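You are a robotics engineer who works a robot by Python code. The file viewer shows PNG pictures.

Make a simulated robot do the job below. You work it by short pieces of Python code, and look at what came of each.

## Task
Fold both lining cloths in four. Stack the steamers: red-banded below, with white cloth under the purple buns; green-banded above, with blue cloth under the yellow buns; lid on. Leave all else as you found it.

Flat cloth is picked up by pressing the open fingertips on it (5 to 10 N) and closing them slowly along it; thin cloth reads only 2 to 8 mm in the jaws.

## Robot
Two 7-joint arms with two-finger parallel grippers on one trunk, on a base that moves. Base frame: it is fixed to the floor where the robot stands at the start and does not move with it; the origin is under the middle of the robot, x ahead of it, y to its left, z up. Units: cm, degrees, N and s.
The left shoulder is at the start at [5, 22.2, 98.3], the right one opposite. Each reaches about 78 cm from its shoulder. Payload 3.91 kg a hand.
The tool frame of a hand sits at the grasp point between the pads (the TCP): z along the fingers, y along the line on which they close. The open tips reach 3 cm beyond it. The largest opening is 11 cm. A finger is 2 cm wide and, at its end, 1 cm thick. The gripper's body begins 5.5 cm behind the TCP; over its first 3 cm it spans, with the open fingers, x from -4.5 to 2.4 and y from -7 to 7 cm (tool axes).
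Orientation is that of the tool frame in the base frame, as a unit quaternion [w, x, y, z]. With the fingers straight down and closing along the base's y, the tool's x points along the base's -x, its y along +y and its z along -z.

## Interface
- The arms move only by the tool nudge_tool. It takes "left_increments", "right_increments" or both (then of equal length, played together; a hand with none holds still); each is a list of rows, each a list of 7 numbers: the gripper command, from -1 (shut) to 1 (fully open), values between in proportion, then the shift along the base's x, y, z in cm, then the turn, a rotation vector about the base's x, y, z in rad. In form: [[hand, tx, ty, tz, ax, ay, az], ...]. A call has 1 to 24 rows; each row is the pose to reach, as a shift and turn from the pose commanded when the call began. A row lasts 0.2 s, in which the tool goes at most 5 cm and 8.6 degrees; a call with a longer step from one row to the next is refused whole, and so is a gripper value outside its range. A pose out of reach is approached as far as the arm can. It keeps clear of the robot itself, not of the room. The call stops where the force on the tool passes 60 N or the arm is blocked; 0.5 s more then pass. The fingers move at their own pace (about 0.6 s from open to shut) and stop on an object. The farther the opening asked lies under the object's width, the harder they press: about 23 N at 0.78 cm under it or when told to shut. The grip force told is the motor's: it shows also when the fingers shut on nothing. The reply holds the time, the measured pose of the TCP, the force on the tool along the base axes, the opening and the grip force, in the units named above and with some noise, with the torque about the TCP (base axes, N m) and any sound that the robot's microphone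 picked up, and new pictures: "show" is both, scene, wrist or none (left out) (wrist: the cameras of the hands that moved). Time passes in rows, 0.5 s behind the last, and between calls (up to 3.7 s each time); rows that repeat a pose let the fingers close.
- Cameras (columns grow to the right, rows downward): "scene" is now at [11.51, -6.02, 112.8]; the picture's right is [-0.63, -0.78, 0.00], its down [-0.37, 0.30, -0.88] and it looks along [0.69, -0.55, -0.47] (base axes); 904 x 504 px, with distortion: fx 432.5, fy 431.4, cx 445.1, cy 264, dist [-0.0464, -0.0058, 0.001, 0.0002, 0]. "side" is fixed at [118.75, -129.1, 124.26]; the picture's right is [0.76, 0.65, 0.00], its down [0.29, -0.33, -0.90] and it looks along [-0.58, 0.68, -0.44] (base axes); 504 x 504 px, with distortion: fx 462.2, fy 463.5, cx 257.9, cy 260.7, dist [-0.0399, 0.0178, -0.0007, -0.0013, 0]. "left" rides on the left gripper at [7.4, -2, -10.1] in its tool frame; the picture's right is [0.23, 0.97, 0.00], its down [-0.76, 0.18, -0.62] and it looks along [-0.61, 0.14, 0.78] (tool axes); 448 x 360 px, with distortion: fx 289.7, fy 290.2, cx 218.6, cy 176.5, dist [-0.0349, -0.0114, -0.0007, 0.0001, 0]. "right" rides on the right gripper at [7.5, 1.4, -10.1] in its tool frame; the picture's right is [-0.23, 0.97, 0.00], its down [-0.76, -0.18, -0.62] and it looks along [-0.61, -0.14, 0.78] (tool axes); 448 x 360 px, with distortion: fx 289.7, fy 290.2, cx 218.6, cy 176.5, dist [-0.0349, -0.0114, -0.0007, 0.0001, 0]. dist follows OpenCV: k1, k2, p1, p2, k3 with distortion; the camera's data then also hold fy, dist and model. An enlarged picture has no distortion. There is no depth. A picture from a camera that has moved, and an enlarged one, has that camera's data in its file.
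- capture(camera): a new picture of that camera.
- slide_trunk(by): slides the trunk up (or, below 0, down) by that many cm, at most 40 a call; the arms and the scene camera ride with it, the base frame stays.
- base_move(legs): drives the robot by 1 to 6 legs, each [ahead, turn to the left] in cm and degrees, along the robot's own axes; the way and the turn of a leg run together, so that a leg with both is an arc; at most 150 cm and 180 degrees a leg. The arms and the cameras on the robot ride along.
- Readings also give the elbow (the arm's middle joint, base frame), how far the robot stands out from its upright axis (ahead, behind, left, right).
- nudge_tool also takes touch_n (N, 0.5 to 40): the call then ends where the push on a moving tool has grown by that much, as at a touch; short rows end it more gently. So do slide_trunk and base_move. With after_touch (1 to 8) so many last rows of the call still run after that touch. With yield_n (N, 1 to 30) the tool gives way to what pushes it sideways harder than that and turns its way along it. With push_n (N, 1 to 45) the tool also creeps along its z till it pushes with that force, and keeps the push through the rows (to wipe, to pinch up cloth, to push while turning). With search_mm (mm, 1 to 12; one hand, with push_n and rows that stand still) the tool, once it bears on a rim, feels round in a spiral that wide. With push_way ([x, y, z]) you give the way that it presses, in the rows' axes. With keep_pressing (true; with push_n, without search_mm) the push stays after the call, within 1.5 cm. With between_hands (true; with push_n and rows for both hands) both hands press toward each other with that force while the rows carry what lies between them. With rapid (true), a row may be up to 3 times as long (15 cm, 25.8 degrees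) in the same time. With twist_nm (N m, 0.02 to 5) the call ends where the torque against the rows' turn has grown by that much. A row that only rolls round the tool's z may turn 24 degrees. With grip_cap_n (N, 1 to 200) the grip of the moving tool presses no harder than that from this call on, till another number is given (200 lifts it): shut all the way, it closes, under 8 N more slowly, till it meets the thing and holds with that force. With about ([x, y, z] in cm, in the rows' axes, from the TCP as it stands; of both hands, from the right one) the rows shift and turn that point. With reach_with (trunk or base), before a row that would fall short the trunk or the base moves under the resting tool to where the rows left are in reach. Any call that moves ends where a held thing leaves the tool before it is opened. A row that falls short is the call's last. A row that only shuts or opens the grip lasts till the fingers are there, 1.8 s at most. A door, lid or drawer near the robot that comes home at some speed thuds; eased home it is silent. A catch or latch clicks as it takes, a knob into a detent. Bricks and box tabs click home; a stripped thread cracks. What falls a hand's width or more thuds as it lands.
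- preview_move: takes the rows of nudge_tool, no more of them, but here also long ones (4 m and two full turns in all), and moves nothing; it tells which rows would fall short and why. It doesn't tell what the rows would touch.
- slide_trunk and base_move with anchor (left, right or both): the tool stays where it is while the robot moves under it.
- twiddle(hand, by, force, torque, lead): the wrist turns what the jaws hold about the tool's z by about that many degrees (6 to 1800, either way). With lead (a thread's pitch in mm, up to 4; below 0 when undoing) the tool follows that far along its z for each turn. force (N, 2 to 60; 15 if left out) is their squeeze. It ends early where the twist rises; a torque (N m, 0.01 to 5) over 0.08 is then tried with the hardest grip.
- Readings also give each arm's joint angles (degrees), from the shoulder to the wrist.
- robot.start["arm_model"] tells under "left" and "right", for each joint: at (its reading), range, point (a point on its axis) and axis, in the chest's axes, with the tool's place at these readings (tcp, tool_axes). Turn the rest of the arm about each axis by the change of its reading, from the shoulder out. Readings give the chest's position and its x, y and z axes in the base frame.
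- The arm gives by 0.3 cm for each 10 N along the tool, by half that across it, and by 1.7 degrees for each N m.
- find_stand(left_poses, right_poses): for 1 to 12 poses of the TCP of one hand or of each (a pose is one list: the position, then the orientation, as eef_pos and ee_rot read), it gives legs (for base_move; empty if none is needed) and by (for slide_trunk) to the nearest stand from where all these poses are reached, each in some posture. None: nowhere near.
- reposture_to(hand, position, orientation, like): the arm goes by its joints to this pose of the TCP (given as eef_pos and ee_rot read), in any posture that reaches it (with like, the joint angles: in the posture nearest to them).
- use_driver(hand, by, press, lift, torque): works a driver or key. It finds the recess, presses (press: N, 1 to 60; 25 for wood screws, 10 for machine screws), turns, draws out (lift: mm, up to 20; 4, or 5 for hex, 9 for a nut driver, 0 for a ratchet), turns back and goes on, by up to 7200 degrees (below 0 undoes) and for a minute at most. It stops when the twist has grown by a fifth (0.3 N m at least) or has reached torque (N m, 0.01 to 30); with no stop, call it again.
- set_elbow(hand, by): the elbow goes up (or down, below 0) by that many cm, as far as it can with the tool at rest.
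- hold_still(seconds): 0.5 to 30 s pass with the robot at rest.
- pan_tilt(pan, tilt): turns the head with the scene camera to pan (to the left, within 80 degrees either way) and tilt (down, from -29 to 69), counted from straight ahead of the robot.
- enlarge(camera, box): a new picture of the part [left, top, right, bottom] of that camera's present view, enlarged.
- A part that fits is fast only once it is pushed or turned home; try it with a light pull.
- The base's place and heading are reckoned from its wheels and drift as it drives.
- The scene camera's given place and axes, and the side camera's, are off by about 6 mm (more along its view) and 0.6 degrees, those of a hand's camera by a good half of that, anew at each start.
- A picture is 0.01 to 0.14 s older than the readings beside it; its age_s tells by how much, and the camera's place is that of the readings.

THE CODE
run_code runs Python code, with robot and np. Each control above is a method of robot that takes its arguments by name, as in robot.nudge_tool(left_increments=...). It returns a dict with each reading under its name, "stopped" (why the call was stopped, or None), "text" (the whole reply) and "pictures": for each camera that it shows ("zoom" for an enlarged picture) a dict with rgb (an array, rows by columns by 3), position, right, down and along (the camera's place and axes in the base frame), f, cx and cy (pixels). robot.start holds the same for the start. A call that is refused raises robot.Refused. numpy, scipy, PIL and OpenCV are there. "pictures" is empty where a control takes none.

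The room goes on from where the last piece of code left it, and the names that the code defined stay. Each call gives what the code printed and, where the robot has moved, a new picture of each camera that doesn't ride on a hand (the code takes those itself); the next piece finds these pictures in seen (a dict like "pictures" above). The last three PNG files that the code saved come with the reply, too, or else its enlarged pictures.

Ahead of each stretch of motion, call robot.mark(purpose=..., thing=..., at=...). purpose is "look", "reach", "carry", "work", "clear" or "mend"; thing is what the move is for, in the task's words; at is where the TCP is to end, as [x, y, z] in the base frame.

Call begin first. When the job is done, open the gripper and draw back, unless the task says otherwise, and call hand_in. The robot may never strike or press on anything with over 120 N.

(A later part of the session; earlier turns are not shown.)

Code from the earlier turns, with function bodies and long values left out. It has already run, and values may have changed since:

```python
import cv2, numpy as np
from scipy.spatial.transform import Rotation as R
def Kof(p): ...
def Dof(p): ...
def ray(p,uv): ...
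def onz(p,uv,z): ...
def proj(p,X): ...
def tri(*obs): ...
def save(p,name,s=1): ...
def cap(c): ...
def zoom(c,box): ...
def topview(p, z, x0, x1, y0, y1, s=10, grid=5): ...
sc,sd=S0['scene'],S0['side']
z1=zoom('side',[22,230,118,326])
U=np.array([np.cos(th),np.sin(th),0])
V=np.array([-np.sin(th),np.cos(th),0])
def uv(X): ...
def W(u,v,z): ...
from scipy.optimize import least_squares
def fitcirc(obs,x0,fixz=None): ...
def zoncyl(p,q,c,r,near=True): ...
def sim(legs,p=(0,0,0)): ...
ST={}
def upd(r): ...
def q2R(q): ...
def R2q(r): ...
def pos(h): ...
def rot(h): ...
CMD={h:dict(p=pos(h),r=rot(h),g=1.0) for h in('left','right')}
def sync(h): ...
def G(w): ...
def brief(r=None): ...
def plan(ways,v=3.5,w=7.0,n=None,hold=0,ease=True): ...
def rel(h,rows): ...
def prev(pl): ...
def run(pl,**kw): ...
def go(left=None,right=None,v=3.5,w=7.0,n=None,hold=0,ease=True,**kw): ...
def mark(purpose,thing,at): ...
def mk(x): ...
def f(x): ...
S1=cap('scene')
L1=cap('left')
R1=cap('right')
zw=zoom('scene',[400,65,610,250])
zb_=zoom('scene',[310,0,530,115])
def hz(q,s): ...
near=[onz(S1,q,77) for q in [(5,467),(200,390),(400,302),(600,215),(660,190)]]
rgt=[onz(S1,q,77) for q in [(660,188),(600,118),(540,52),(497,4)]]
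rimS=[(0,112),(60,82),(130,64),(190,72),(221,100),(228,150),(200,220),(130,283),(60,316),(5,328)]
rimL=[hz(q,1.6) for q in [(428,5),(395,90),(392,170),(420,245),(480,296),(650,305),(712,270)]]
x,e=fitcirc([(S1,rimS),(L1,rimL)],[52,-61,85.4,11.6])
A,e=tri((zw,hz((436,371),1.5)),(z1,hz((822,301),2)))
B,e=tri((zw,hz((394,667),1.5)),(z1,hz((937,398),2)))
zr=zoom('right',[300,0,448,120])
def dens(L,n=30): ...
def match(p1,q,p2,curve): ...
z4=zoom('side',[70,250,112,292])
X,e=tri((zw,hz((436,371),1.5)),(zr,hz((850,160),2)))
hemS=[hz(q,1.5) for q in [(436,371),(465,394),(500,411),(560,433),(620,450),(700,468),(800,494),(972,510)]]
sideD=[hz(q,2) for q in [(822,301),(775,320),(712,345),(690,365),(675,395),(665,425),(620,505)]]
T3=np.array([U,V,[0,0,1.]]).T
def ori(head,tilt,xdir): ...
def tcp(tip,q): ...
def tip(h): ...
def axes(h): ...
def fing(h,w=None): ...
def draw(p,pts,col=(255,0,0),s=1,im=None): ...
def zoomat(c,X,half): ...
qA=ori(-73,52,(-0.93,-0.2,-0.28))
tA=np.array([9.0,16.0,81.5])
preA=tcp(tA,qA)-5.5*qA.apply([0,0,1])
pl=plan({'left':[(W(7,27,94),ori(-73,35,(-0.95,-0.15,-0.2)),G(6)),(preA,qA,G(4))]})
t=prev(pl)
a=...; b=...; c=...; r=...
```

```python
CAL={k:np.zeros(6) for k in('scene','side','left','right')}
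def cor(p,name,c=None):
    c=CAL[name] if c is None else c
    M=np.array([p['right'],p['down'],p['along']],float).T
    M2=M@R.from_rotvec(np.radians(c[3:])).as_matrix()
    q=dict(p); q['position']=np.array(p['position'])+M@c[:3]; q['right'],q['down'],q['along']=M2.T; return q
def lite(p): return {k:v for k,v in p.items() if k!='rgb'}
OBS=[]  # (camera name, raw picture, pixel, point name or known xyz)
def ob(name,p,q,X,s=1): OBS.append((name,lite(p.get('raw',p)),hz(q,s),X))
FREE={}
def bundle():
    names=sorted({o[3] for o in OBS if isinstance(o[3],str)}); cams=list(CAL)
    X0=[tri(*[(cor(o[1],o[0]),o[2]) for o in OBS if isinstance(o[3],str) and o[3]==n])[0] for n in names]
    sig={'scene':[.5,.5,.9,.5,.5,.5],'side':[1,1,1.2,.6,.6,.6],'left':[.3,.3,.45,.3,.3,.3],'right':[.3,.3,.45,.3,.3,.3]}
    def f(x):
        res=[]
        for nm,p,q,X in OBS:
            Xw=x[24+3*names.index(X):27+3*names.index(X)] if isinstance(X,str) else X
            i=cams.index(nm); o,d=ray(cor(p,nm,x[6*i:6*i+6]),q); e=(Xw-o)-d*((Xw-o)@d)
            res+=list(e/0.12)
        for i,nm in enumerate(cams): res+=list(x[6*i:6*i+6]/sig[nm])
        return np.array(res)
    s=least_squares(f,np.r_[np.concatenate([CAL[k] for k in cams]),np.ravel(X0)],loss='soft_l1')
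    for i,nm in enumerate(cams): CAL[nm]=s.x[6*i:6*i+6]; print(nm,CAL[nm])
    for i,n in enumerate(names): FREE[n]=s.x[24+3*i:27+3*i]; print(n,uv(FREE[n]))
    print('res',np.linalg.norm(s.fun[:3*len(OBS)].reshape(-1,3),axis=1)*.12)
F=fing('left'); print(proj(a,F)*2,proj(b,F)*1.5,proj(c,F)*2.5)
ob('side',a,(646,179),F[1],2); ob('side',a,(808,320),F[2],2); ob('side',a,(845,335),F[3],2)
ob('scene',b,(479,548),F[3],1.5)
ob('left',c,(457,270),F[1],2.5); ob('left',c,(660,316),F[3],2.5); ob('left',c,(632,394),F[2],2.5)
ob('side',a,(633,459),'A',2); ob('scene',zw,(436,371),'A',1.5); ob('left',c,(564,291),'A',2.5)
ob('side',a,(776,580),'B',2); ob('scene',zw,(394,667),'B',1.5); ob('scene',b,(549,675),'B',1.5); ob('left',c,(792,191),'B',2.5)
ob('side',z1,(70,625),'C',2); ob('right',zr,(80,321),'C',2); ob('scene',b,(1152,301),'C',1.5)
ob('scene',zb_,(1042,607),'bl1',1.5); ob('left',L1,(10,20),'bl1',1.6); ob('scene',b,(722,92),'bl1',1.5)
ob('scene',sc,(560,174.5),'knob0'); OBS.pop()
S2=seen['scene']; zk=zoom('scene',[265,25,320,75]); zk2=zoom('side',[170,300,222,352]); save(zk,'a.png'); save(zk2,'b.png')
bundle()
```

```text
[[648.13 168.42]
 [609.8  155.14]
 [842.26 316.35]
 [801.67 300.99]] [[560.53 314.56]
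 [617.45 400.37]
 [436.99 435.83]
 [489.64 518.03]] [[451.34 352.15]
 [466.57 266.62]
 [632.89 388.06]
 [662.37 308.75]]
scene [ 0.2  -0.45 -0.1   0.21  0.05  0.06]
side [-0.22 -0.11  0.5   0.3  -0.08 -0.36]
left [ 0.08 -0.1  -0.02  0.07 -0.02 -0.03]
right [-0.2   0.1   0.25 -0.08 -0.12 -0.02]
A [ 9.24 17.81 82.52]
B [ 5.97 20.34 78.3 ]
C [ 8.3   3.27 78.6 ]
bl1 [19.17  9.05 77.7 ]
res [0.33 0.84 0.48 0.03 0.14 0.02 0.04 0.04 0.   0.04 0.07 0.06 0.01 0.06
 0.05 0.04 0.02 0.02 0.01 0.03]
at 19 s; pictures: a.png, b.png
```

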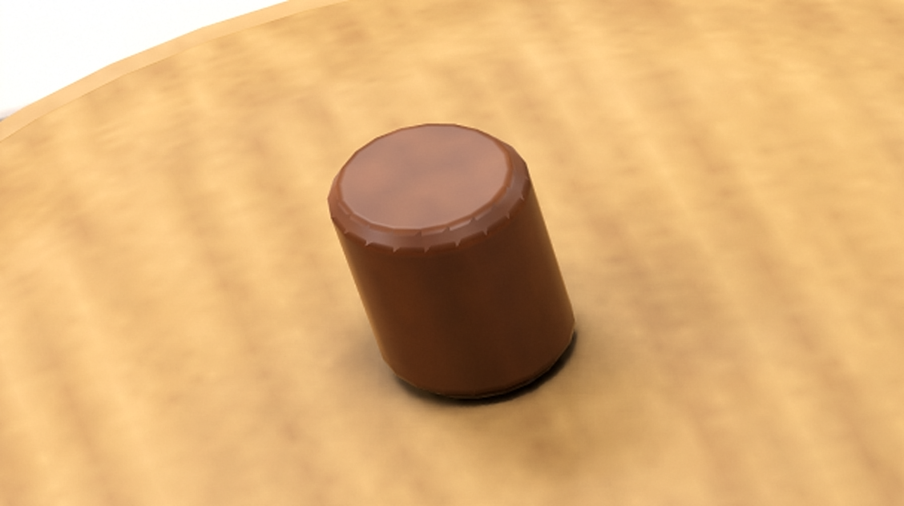

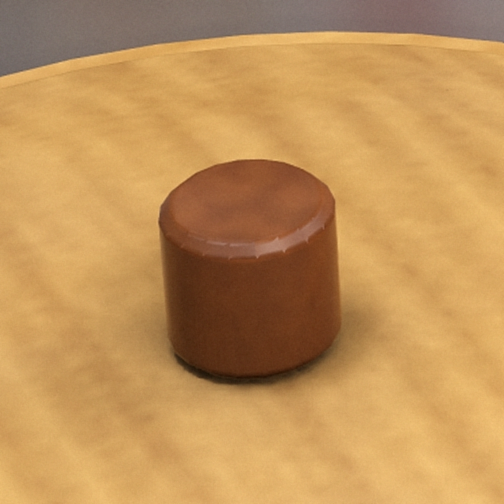

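```python
OBS[0]=OBS[0][:3]+(F[0],); OBS[1]=OBS[1][:3]+(F[3],); OBS[2]=OBS[2][:3]+(F[2],)
ob('scene',zk,(426,177),'knob'); ob('side',zk2,(247,201),'knob')
bundle()
def cap(c):
    p=robot.capture(camera=c)['pictures'][c]; q=cor(p,c); q['raw']=p; return q
def zoom(c,box):
    p=robot.enlarge(camera=c,box=[int(b) for b in box])['pictures']['zoom']; q=cor(p,c); q['raw']=p; return q
A=uv(FREE['A'])
tA=A+np.array([-0.15,-2.0,-0.55]); print(tA)
c=cap('left'); a=zoomat('side',FREE['A'],6)
Pg=tcp(tA,qA); pts=np.array([Pg+qA.apply([i,j*2,3]) for j in(-1,0,1) for i in(-1,1)])
save(draw(a,pts,s=2),'a.png'); save(draw(c,pts,s=2.5),'c.png')
```

```text
scene [ 0.38 -0.34 -0.36  0.34 -0.27 -0.47]
side [-1.21  0.22  1.09  0.11  0.42  0.65]
left [ 0.1  -0.09  0.01  0.03  0.03 -0.01]
right [-0.05  0.18  0.21 -0.12 -0.05  0.02]
A [ 9.33 17.86 82.47]
B [ 6.03 20.39 78.22]
C [ 8.37  3.44 78.84]
bl1 [19.12  9.34 78.02]
knob [44.33 24.13 84.89]
res [0.1  0.06 0.05 0.06 0.1  0.05 0.07 0.02 0.03 0.03 0.02 0.05 0.03 0.07
 0.01 0.03 0.03 0.01 0.   0.02 0.06 0.06]
[ 9.18 15.86 81.92]
at 19 s; pictures: a.png, c.png
```

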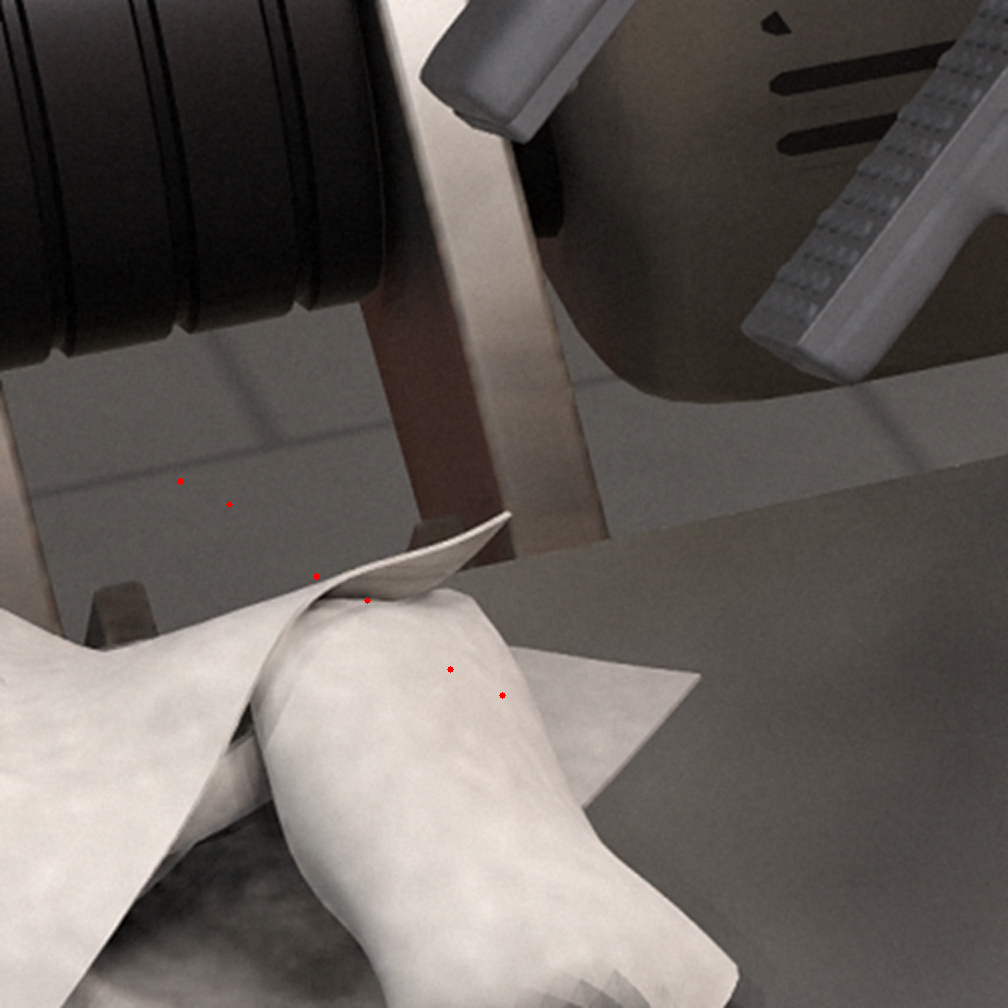

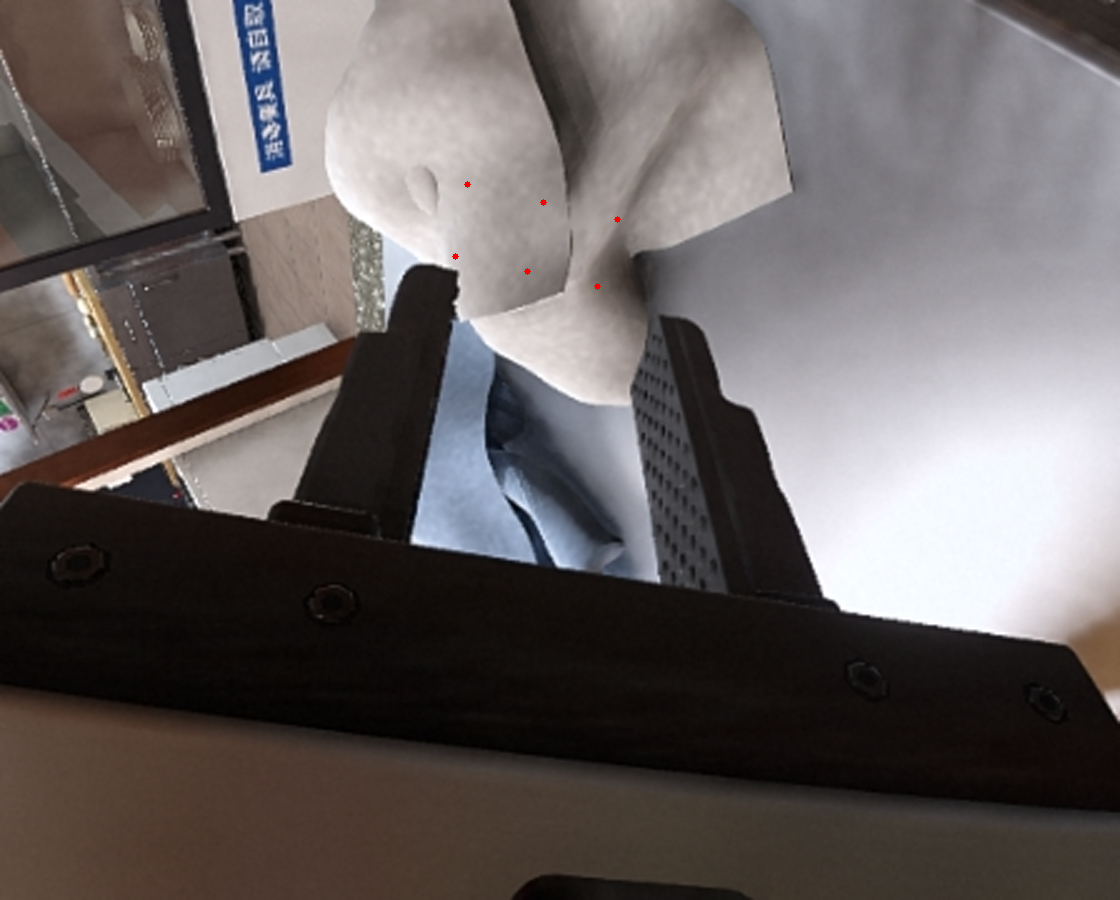

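```python
tA=np.array([8.85,15.6,81.8])
mark('reach','white cloth corner',tcp(tA,qA))
r=go(left=[(tcp((8.2,18.4,83.4),qA),None,G(3.5)),(tcp(tA,qA),None,G(3.4))],v=1.5); brief(r)
c=cap('left'); a=zoomat('side',FREE['A'],6); b=zoomat('scene',FREE['A'],7)
save(a,'a.png',1.6); save(b,'b.png'); save(c,'c.png',2)
```

```text
left uvz [ 8.18 17.87 83.77] F [-1.4, -2.5, 1.9] w 3.46 gf 0.0 J [58.0, 18.4, -93.2, 118.7, 26.9, -48.7, 113.5] elb [ 8. 61. 95.]
right uvz [  3.9   -6.15 103.27] F [1.3, 0.6, 0.3] w 11.01 gf 0.0 J [87.0, -23.7, 59.7, 128.5, 73.2, 114.2, 72.3] elb [ 11.  19. 110.]
stopped None clock 20.4
  > left joints allow a turn about the tool's z of: [220.0, -110.0]
at 20 s; pictures: scene, side, a.png, b.png, c.png
```

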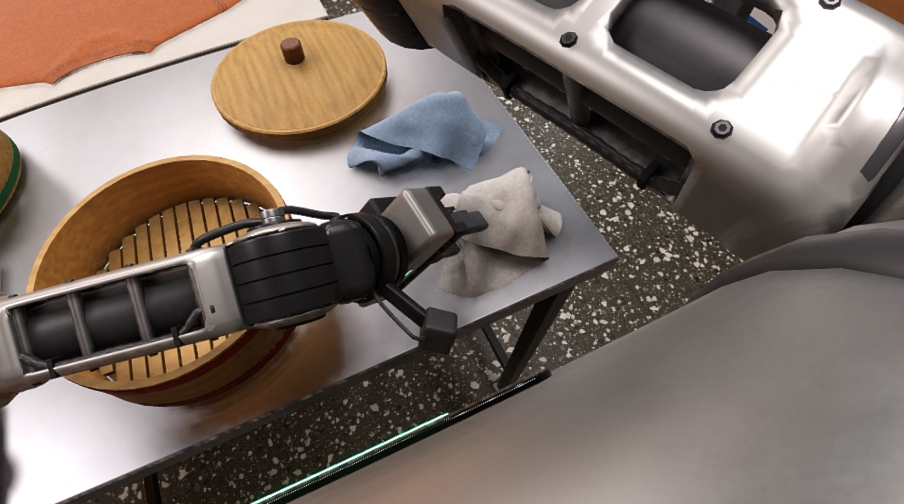

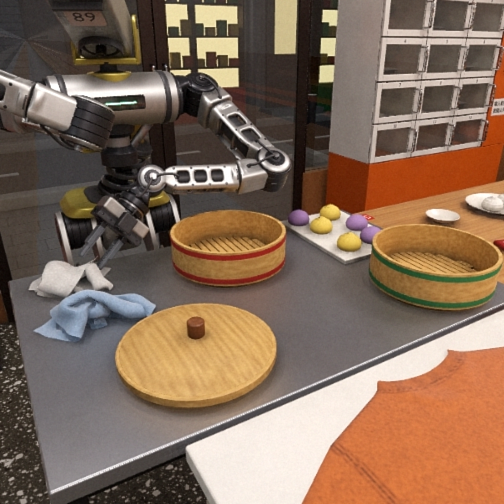

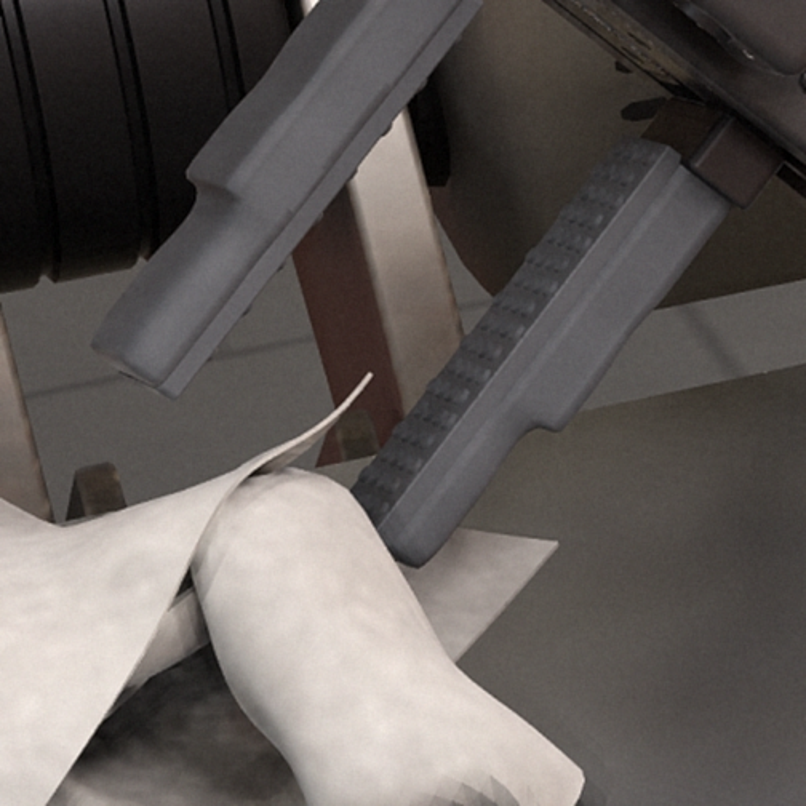

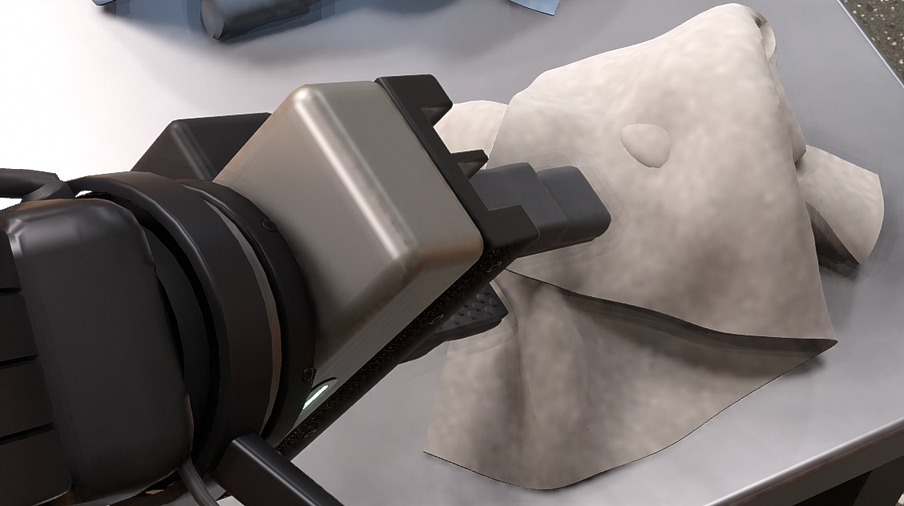

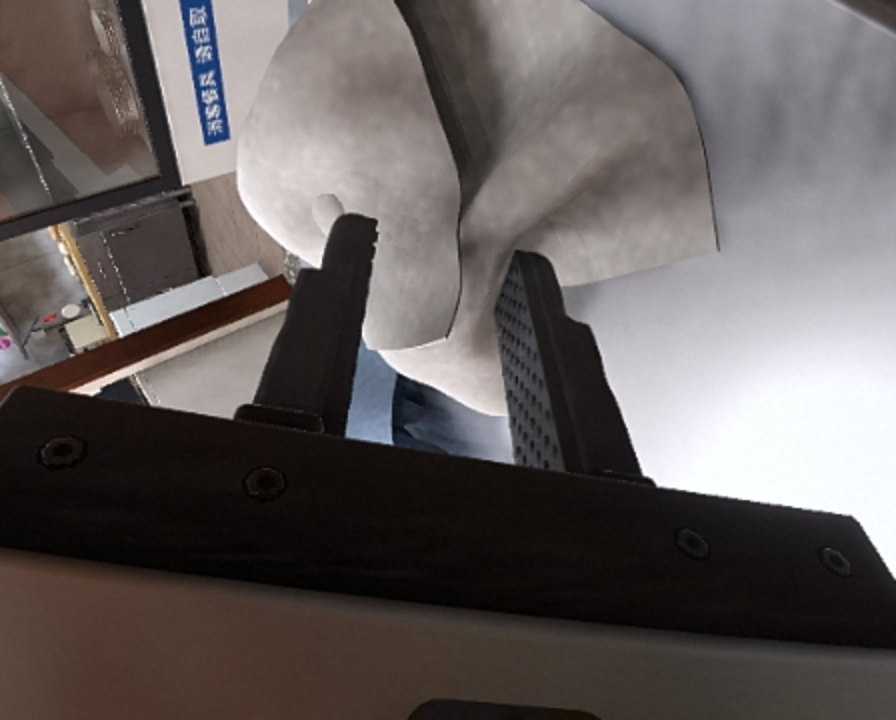

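```python
mark('work','white cloth: lift by a corner to unfold it',tcp(tA+[0,1.5,6],qA))
r=go(left=[(tcp(tA+[0,0,0.15],qA),None,-1)],n=3,hold=1,ease=False); print(ST['left_gripper_width'],ST['left_gripper_force'])
r=go(left=[(tcp(tA+[0,1.5,6],qA),None,-1)],v=2); brief(r)
c=cap('left'); a=zoomat('side',W(9,14,83),10); b=zoomat('scene',W(9,14,83),10)
save(a,'a.png',1.6); save(b,'b.png'); save(c,'c.png',2)
```

```text
0.24 3.7
left uvz [ 8.21 19.34 89.75] F [-0.8, -2.3, 0.9] w 0.26 gf 3.4 J [65.5, 20.6, -88.7, 126.2, 35.9, -54.3, 114.6] elb [10. 62. 98.]
right uvz [  3.89  -6.15 103.27] F [1.0, 0.8, 0.0] w 11.01 gf 0.2 J [87.1, -23.6, 59.6, 128.4, 73.1, 114.2, 72.3] elb [ 11.  19. 110.]
stopped None clock 28.0
  > left joints allow a turn about the tool's z of: [250.0, -110.0]
at 28 s; pictures: scene, side, a.png, b.png, c.png
```

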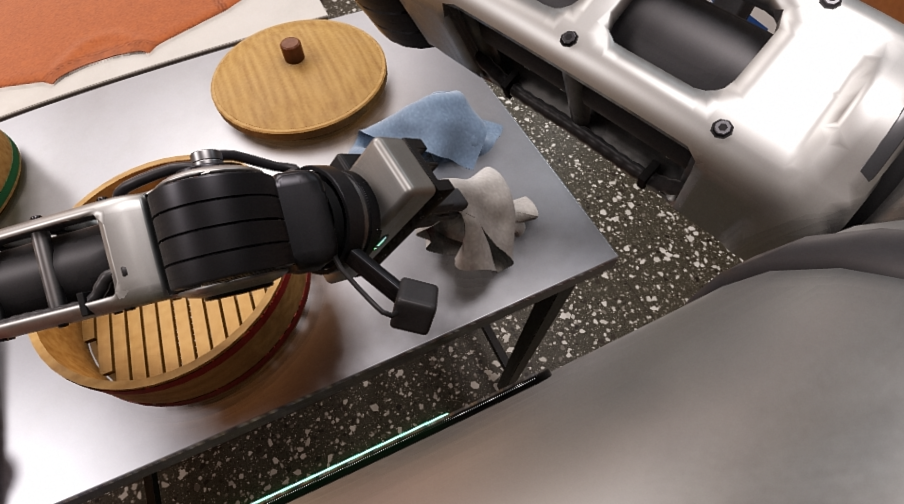

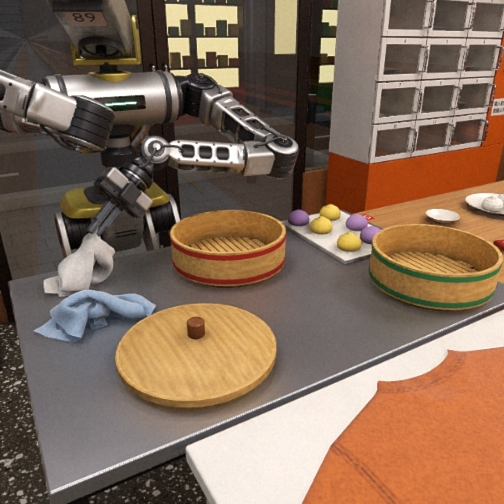

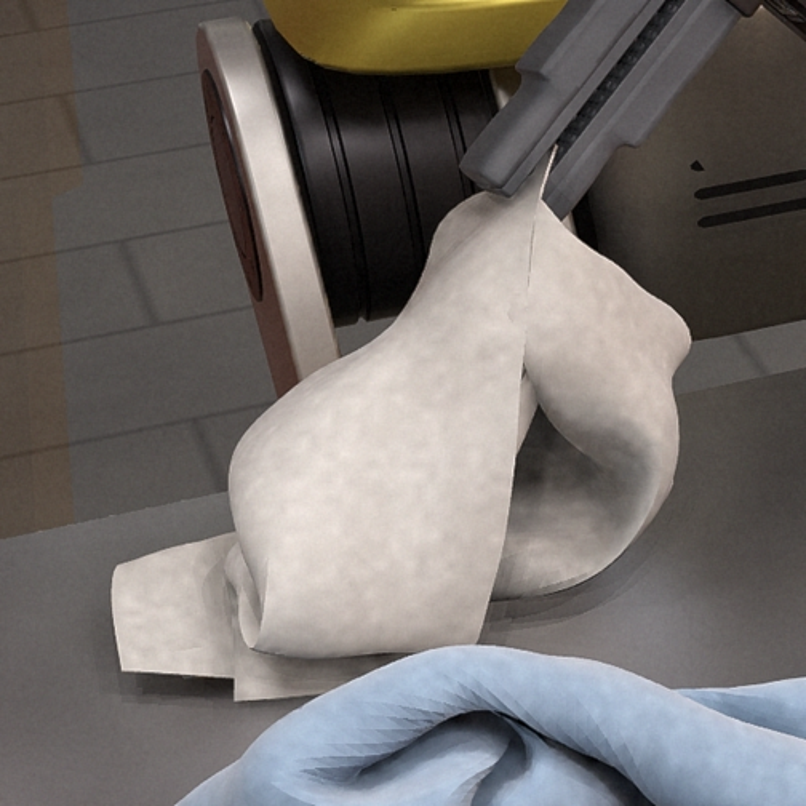

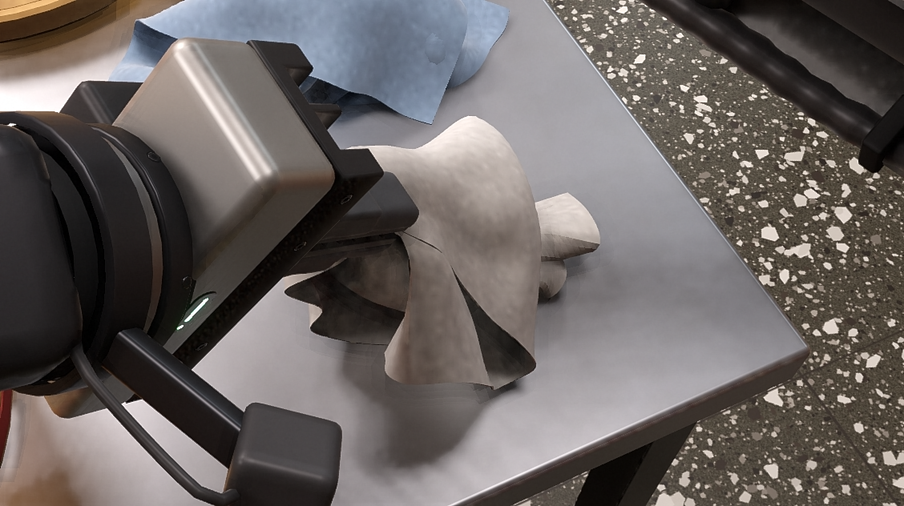

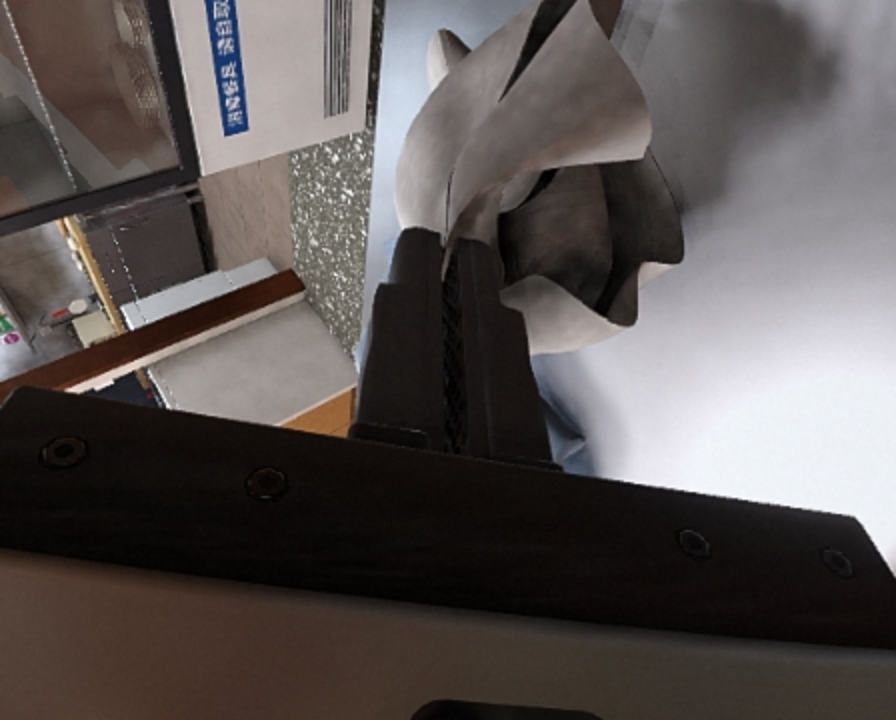

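```python
mark('mend','white cloth: let the second layer drop out of the pinch',tcp(tA+[0,0.4,0.9],qA))
r=go(left=[(tcp(tA+[0,0.4,0.9],qA),None,-1)],v=2)
r=go(left=[(None,None,G(2.2))],n=1,hold=1,ease=False); brief(r)
c=cap('left'); a=zoomat('side',W(9,15,82),6); b=zoomat('scene',W(9,14,82),8)
save(a,'a.png',1.6); save(b,'b.png'); save(c,'c.png',2)
```

```text
left uvz [ 8.18 18.27 84.64] F [0.5, -2.5, 1.0] w 2.24 gf 0.0 J [59.5, 19.1, -92.8, 120.3, 28.3, -49.5, 113.9] elb [ 8. 61. 96.]
right uvz [  3.89  -6.15 103.27] F [0.8, 1.2, -0.7] w 11.01 gf 0.0 J [87.2, -23.6, 59.6, 128.3, 73.0, 114.3, 72.3] elb [ 11.  19. 110.]
stopped None clock 30.3
  > left joints allow a turn about the tool's z of: [220.0, -110.0]
at 30 s; pictures: scene, side, a.png, b.png, c.png
```

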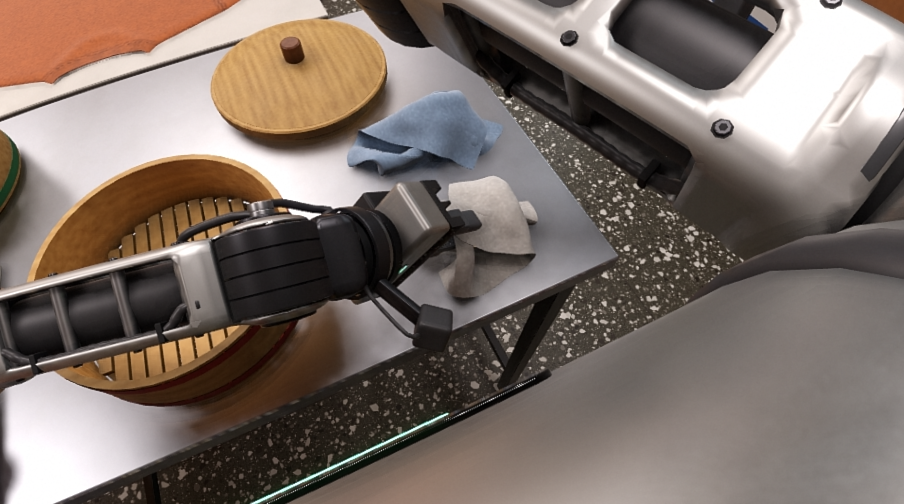

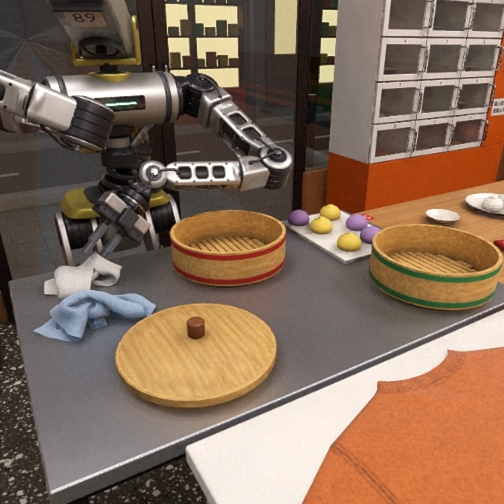

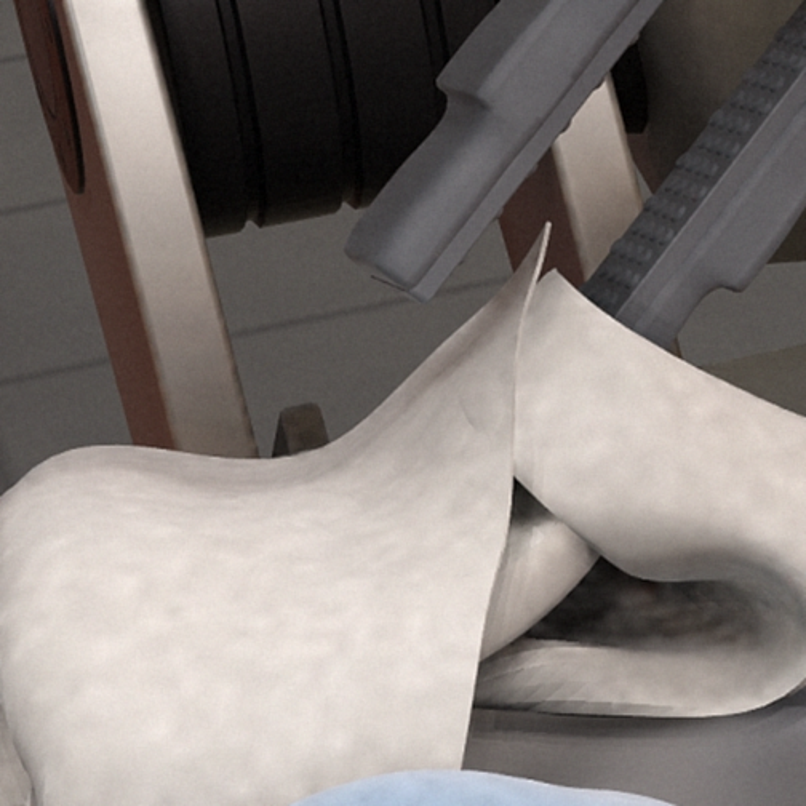

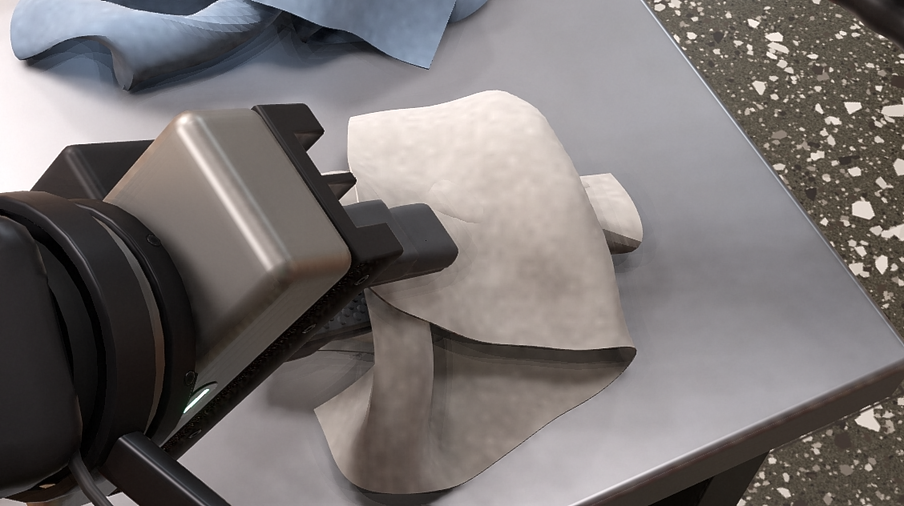

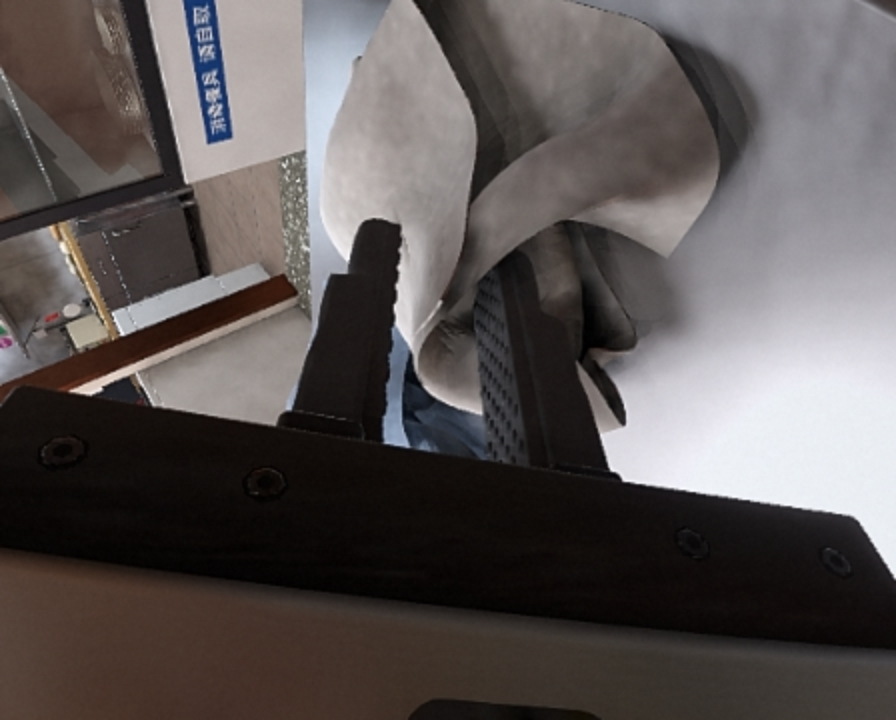

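```python
mark('mend','white cloth: lift it so that a corner hangs free',tcp((11,17,113),qA))
r=go(left=[(None,None,-1)],n=1,hold=1,ease=False); print(ST['left_gripper_width'],ST['left_gripper_force'])
pl=plan({'left':[(tcp((11,17,103),qA),None,-1)]},v=3); print(prev(pl))
r=run(pl)
r=upd(robot.slide_trunk(by=10)); brief(r)
for h in CMD: sync(h)
a=zoomat('side',W(11,14,97),21); b=zoomat('scene',W(11,14,90),16); c=cap('left'); d=cap('right')
save(a,'a.png',1.8); save(b,'b.png'); save(np.hstack([c['rgb'],d['rgb']]),'c.png',1.4)
```

```text
0.24 22.8
left hand would fall short: row 5, 6, 7, 8, 9 (row 5: the arm would meet the other arm; short by 1.7 cm and 0.0 degrees; the last pose is in reach with the trunk moved by -30.0 cm; with reach_with the robot looks for a place from which the rows are in reach)
left uvz [  9.24  18.74 104.41] F [0.3, -2.1, 0.6] w 0.24 gf 23.2 J [72.4, 18.9, -84.5, 125.9, 45.0, -56.6, 114.6] elb [ 11.  61. 112.]
right uvz [  3.89  -6.16 113.22] F [0.3, -1.3, 0.0] w 11.01 gf 0.0 J [86.7, -23.5, 59.5, 128.5, 73.4, 114.4, 72.2] elb [ 11.  19. 120.]
stopped None clock 34.6
at 37 s; pictures: scene, side, a.png, b.png, c.png
```

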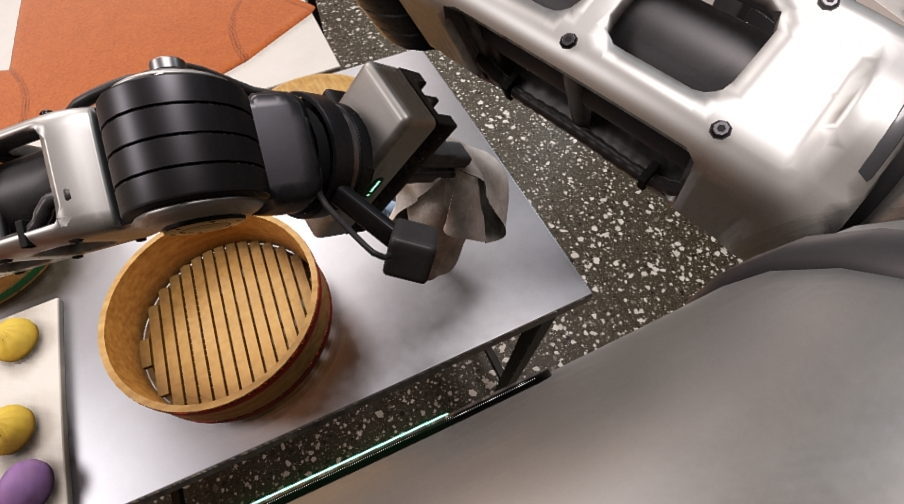

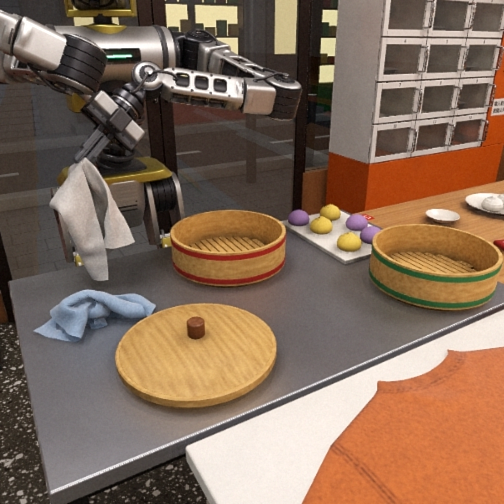

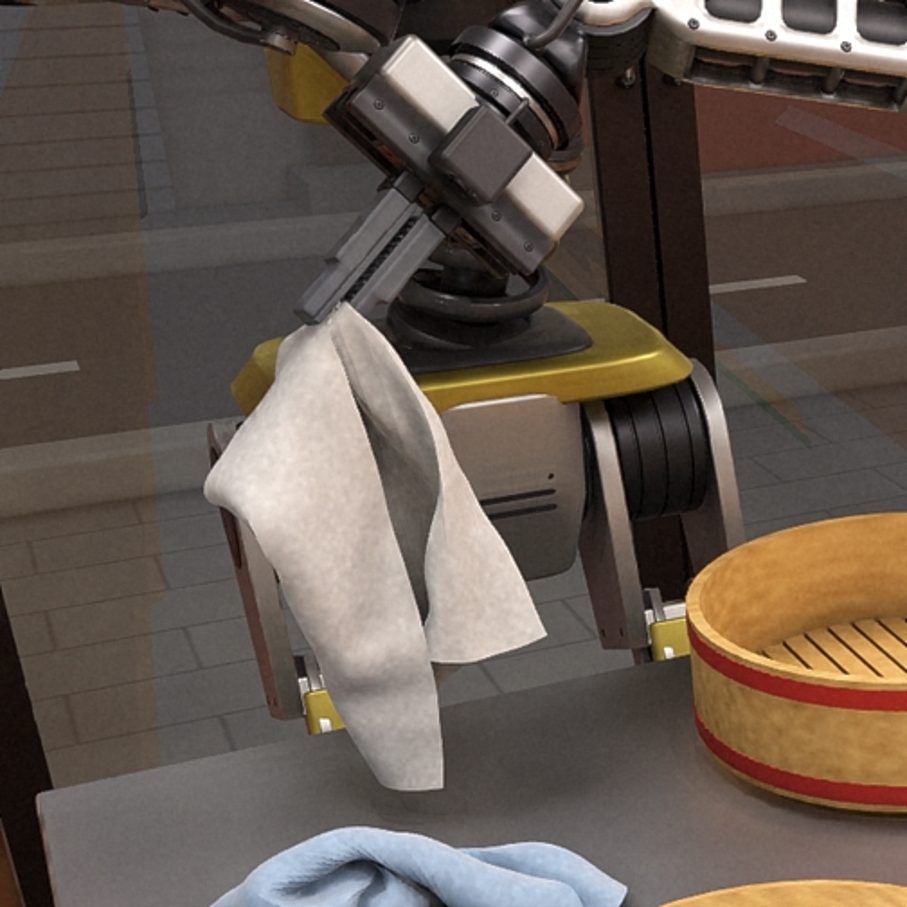

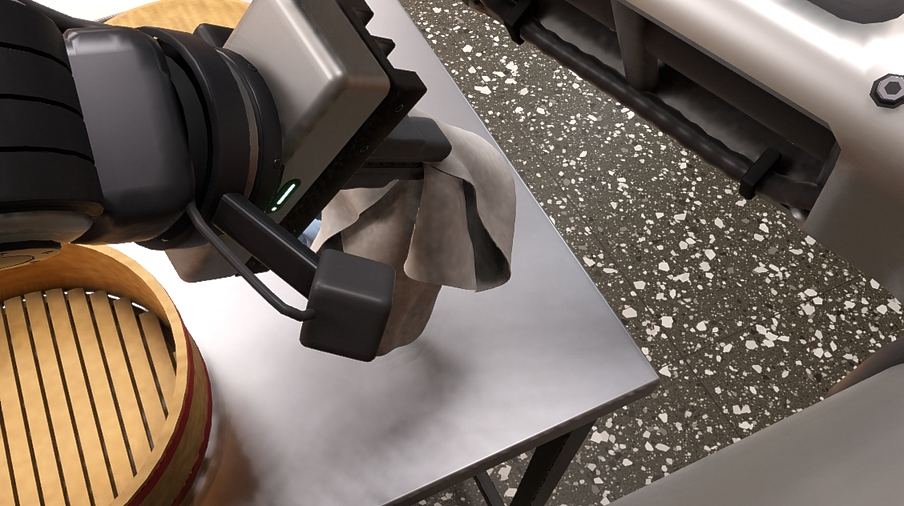

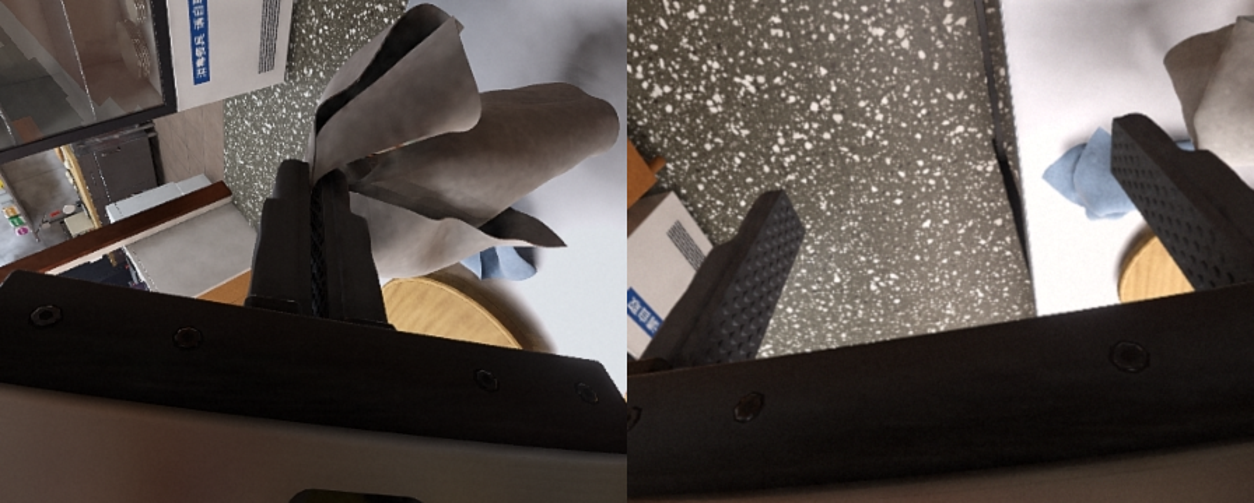

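```python
AM=robot.start['arm_model']
def fk(h,q,chest=None):
    m=AM[h]; Rm=np.eye(3); t=np.zeros(3); pts=[]
    for i in range(7):
        p=np.array(m['point'][i]); pts.append(Rm@p+t)
        ax=np.array(m['axis'][i]); Ri=R.from_rotvec(ax/np.linalg.norm(ax)*np.radians(q[i]-m['at'][i])).as_matrix()
        t=t+Rm@(p-Ri@p); Rm=Rm@Ri
    C=np.array(ST['chest axes']); c=np.array(ST['chest position'] if chest is None else chest)
    if C[0]@U<C.T[0]@U: C=C.T
    C=C.T
    return C@(Rm@np.array(m['tcp'])+t)+c, C@Rm@TA[h], np.array(pts)@C.T+c
TA={h:np.array(AM[h]['tool_axes']).T for h in AM}
for h in AM:
    p,M,pts=fk(h,ST[h+'_joint angles']); print(h,p-pos(h),np.degrees((R.from_matrix(M)*rot(h).inv()).magnitude()),uv(pts[3]),uv(pts[5]))
print(ST['chest position'],uv(ST['chest position']),ST['trunk travel left (down, up)'])
def ik(h,p,q,q0,j3=None,chest=None):
    lo,hi=np.array(AM[h]['range']).T
    def f(x):
        P,M,pts=fk(h,x,chest); e=[*(P-p),*(np.degrees((R.from_matrix(M)*q.inv()).as_rotvec())*.4),*((x-q0)*.002)]
        if j3 is not None: e.append((x[2]-j3)*.05)
        return e
    s=least_squares(f,np.clip(q0,lo+.5,hi-.5),bounds=(lo,hi),max_nfev=60); return s.x,np.linalg.norm(s.fun[:6])
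def sweep(h,p,q,chest=None):
    sg=1 if h=='right' else -1
    for j3 in (0,25,50,75,100,125):
        best=None
        for j5,j6 in((30,50),(100,90),(-60,60),(-100,-70)):
            for j7 in(-90,90):
                x,e=ik(h,p,q,np.array([40,30,sg*j3,100,j5,sg*j6,j7]),sg*j3,chest)
                mg=np.min(np.minimum(x-np.array(AM[h]['range'])[:,0],np.array(AM[h]['range'])[:,1]-x))
                if e<.3 and x[5]*sg>0 and (best is None or mg>best[1]): best=(x,mg)
        if best: print(h,best[0].round(0),'margin',round(best[1]),'elbow',uv(fk(h,best[0],chest)[2][3]).round(0))
Cc,e=tri((a,hz((547,636),1.8)),(c,hz((566,246),1.4))); print('C',uv(Cc),e)
print('C edge',match(a,hz((470,662),1.8),c,[hz(q,1.4) for q in[(566,246),(535,222),(510,208),(480,228)]]))
print('C side',match(a,hz((500,540),1.8),c,[hz(q,1.4) for q in[(566,246),(500,244),(440,262),(385,279)]]))
o,dd=ray(a,hz((443,788),1.8)); print([uv(o+dd*t) for t in(92,96,100,104)], tip('left'))
```

```text
left [-0.01 -0.01 -0.  ] 0.023984070210013073 [ 11.01  60.95 111.87] [  4.87  33.06 116.09]
right [ 0.02 -0.02  0.02] 0.12232669380640603 [ 10.58  19.03 119.8 ] [  3.9   -6.14 132.24]
[12.03, -60.9, 120.4] [-22.15  31.69 120.4 ] [-44.5, 3.7]
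C [15.98 23.64 87.43] [0.22, 0.22]
C edge (array([16.42, 19.91, 87.13]), 0.01)
C side (array([13.53, 22.83, 91.91]), 0.01)
[array([19.06, 17.21, 82.18]), array([15.54, 17.83, 80.38]), array([12.03, 18.46, 78.58]), array([ 8.51, 19.08, 76.78])] [  9.93  16.48 102.57]
at 37 s; pictures: none, as the robot has not moved
```

```python
for name,h,t,q in [('R grasp from below','right',(14,12,98),ori(80,120,(0,0,1))),
   ('R high','right',(14,8,120),ori(90,20,(0,1,0))),
   ('R end','right',(3,3,79),ori(90,40,(0,1,0))),
   ('L turned','left',(18,19,112),ori(0,0,(1,0,0))),
   ('L side','left',(14,14,97),ori(-85,85,(0,0,1))),
   ('L end','left',(3,25,79),ori(-90,10,(0,-1,0)))]:
    print(name); sweep(h,tcp(t,q),q)
```

```text
R grasp from below
right [  -3.   26.   -0.   82.  -33.   90. -101.] margin 25 elbow [-17.  -4.  94.]
right [  2.   5.  25.  82. -56. 106. -85.] margin 9 elbow [-15.   6.  91.]
right [  7.  -4.  37.  83. -66. 115. -80.] margin 0 elbow [-12.  10.  91.]
R high
right [-11. 134.  25. 106. -28.  78. -65.] margin 13 elbow [-12. -11. 141.]
right [-26. 122.  50. 106. -42.  87. -52.] margin 25 elbow [ -9. -15. 135.]
right [-45. 117.  75. 106. -49.  95. -44.] margin 20 elbow [ -7. -17. 131.]
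right [-65. 116. 100. 106. -55. 102. -39.] margin 1 elbow [ -5. -17. 127.]
right [ 161.  -23.  140.  105.   45.   90. -137.] margin 0 elbow [ -7.  20. 146.]
R end
right [-28.  60.   0. 107. -84.  67. -92.] margin 37 elbow [-24. -16. 106.]
right [ -17.   21.   25.  107. -114.  107.  -98.] margin 8 elbow [-24.  -2.  94.]
right [ -13.   13.   31.  107. -122.  115. -103.] margin 0 elbow [-23.   2.  92.]
right [ 57. -19. 107. 107. 123. 115. 170.] margin 0 elbow [  6.  17. 104.]
right [ 57. -18. 108. 107. 122. 115. 169.] margin 0 elbow [  6.  16. 104.]
right [ 73. -10. 125. 107. 107.  99. 161.] margin 11 elbow [ 10.  12. 111.]
L turned
left [  91.  -13.  -62.   68.   80. -115. -100.] margin 0 elbow [ 12.  45. 122.]
left [  91.  -13.  -63.   67.   80. -115. -100.] margin 0 elbow [ 12.  45. 122.]
left [ 100.  -10.  -75.   67.   94. -106.  -99.] margin 9 elbow [ 12.  46. 126.]
left [ 118.   -9. -100.   67.  121.  -88. -105.] margin 14 elbow [  9.  46. 134.]
left [ 135.  -16. -124.   67.  151.  -75. -119.] margin 7 elbow [  4.  43. 140.]
L side
left [ -1. -23. -15. 101.  58. -77. 107.] margin 0 elbow [-16.  42.  93.]
left [  4. -10. -25. 102.  66. -64. 114.] margin 13 elbow [-13.  48.  91.]
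left [ 21.  12. -50. 102.  83. -36. 124.] margin 35 elbow [-5. 58. 93.]
left [ 41.  23. -75. 102. 105. -14. 120.] margin 42 elbow [ 2. 63. 99.]
left [  62.   24. -100.  102. -118.   -9.   -2.] margin 42 elbow [  8.  63. 107.]
left [  82.   15. -125.  102.  -87.  -30.  -16.] margin 22 elbow [ 12.  59. 115.]
L end
left [ -15.  -23.  -34.  109.  -19. -103.  116.] margin 0 elbow [-22.  41.  94.]
left [ -15.  -23.  -35.  109.  -19. -103.  117.] margin 0 elbow [-22.  41.  94.]
left [   3.   -4.  -50.  109.    6. -106.  144.] margin 9 elbow [-14.  50.  91.]
left [ 28.  10. -74. 109.  32. -96. 172.] margin 0 elbow [-2. 57. 95.]
left [  56.   11. -100.  109.   51.  -77. -167.] margin 5 elbow [  8.  57. 104.]
left [  83.    0. -125.  109.   64.  -51. -149.] margin 22 elbow [ 13.  52. 116.]
at 37 s; pictures: none, as the robot has not moved
```

```python
print('cabinet foot',[uv(onz(d,hz((x-627,y),1.4),0)).round(0) for x,y in[(662,191),(712,243)]],[uv(onz(c,hz(q,1.4),0)).round(0) for q in[(284,80),(292,2),(226,98),(222,180)]])
qRw=ori(82,112,(0,0,-1)); pRw=tcp((13,-3,97),qRw)
sweep('right',pRw,qRw)
q0=np.array(ST['right_joint angles']); q1,e=ik('right',pRw,qRw,np.array([5,25,10,90,-40,100,85.]),5); print(q1,e)
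for s in np.linspace(0,1,9):
    p,M,pts=fk('right',q0+s*(q1-q0)); print(round(s,2),'tip',uv(p+3*M[:,2]).round(0),'wrist',uv(pts[5]).round(0),'elbow',uv(pts[3]).round(0))
```

```text
cabinet foot [array([  44., -117.,    0.]), array([  69., -113.,    0.])] [array([ 101., -116.,    0.]), array([  66., -115.,   -0.]), array([ 142., -170.,    0.]), array([ 216., -179.,    0.])]
right [  6.  43.  -0.  58. -27. 111.  78.] margin 4 elbow [-14. -11.  99.]
right [  6.  34.  16.  59. -40. 115.  87.] margin 0 elbow [-13.  -8.  96.]
[  5.82  40.21   5.03  57.61 -31.28 112.22  81.11] 0.0007568912366299372
0.0 tip [  4.  -6. 110.] wrist [  4.  -6. 132.] elbow [ 11.  19. 120.]
0.12 tip [ -1.  -9. 112.] wrist [  8.  -8. 132.] elbow [ 11.  15. 115.]
0.25 tip [ -4. -11. 115.] wrist [ 12. -10. 130.] elbow [ 10.  11. 110.]
0.38 tip [ -5. -11. 120.] wrist [ 16. -11. 126.] elbow [  8.   7. 105.]
0.5 tip [ -2. -10. 124.] wrist [ 20. -12. 120.] elbow [  5.   3. 101.]
0.62 tip [  4.  -7. 125.] wrist [ 22. -14. 113.] elbow [ 0. -0. 99.]
0.75 tip [ 11.  -4. 120.] wrist [ 21. -16. 104.] elbow [-4. -4. 97.]
0.88 tip [ 15.  -3. 110.] wrist [ 17. -19.  96.] elbow [-9. -7. 97.]
1.0 tip [13. -3. 97.] wrist [ 10. -23.  89.] elbow [-14. -10.  98.]
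at 37 s; pictures: none, as the robot has not moved
```

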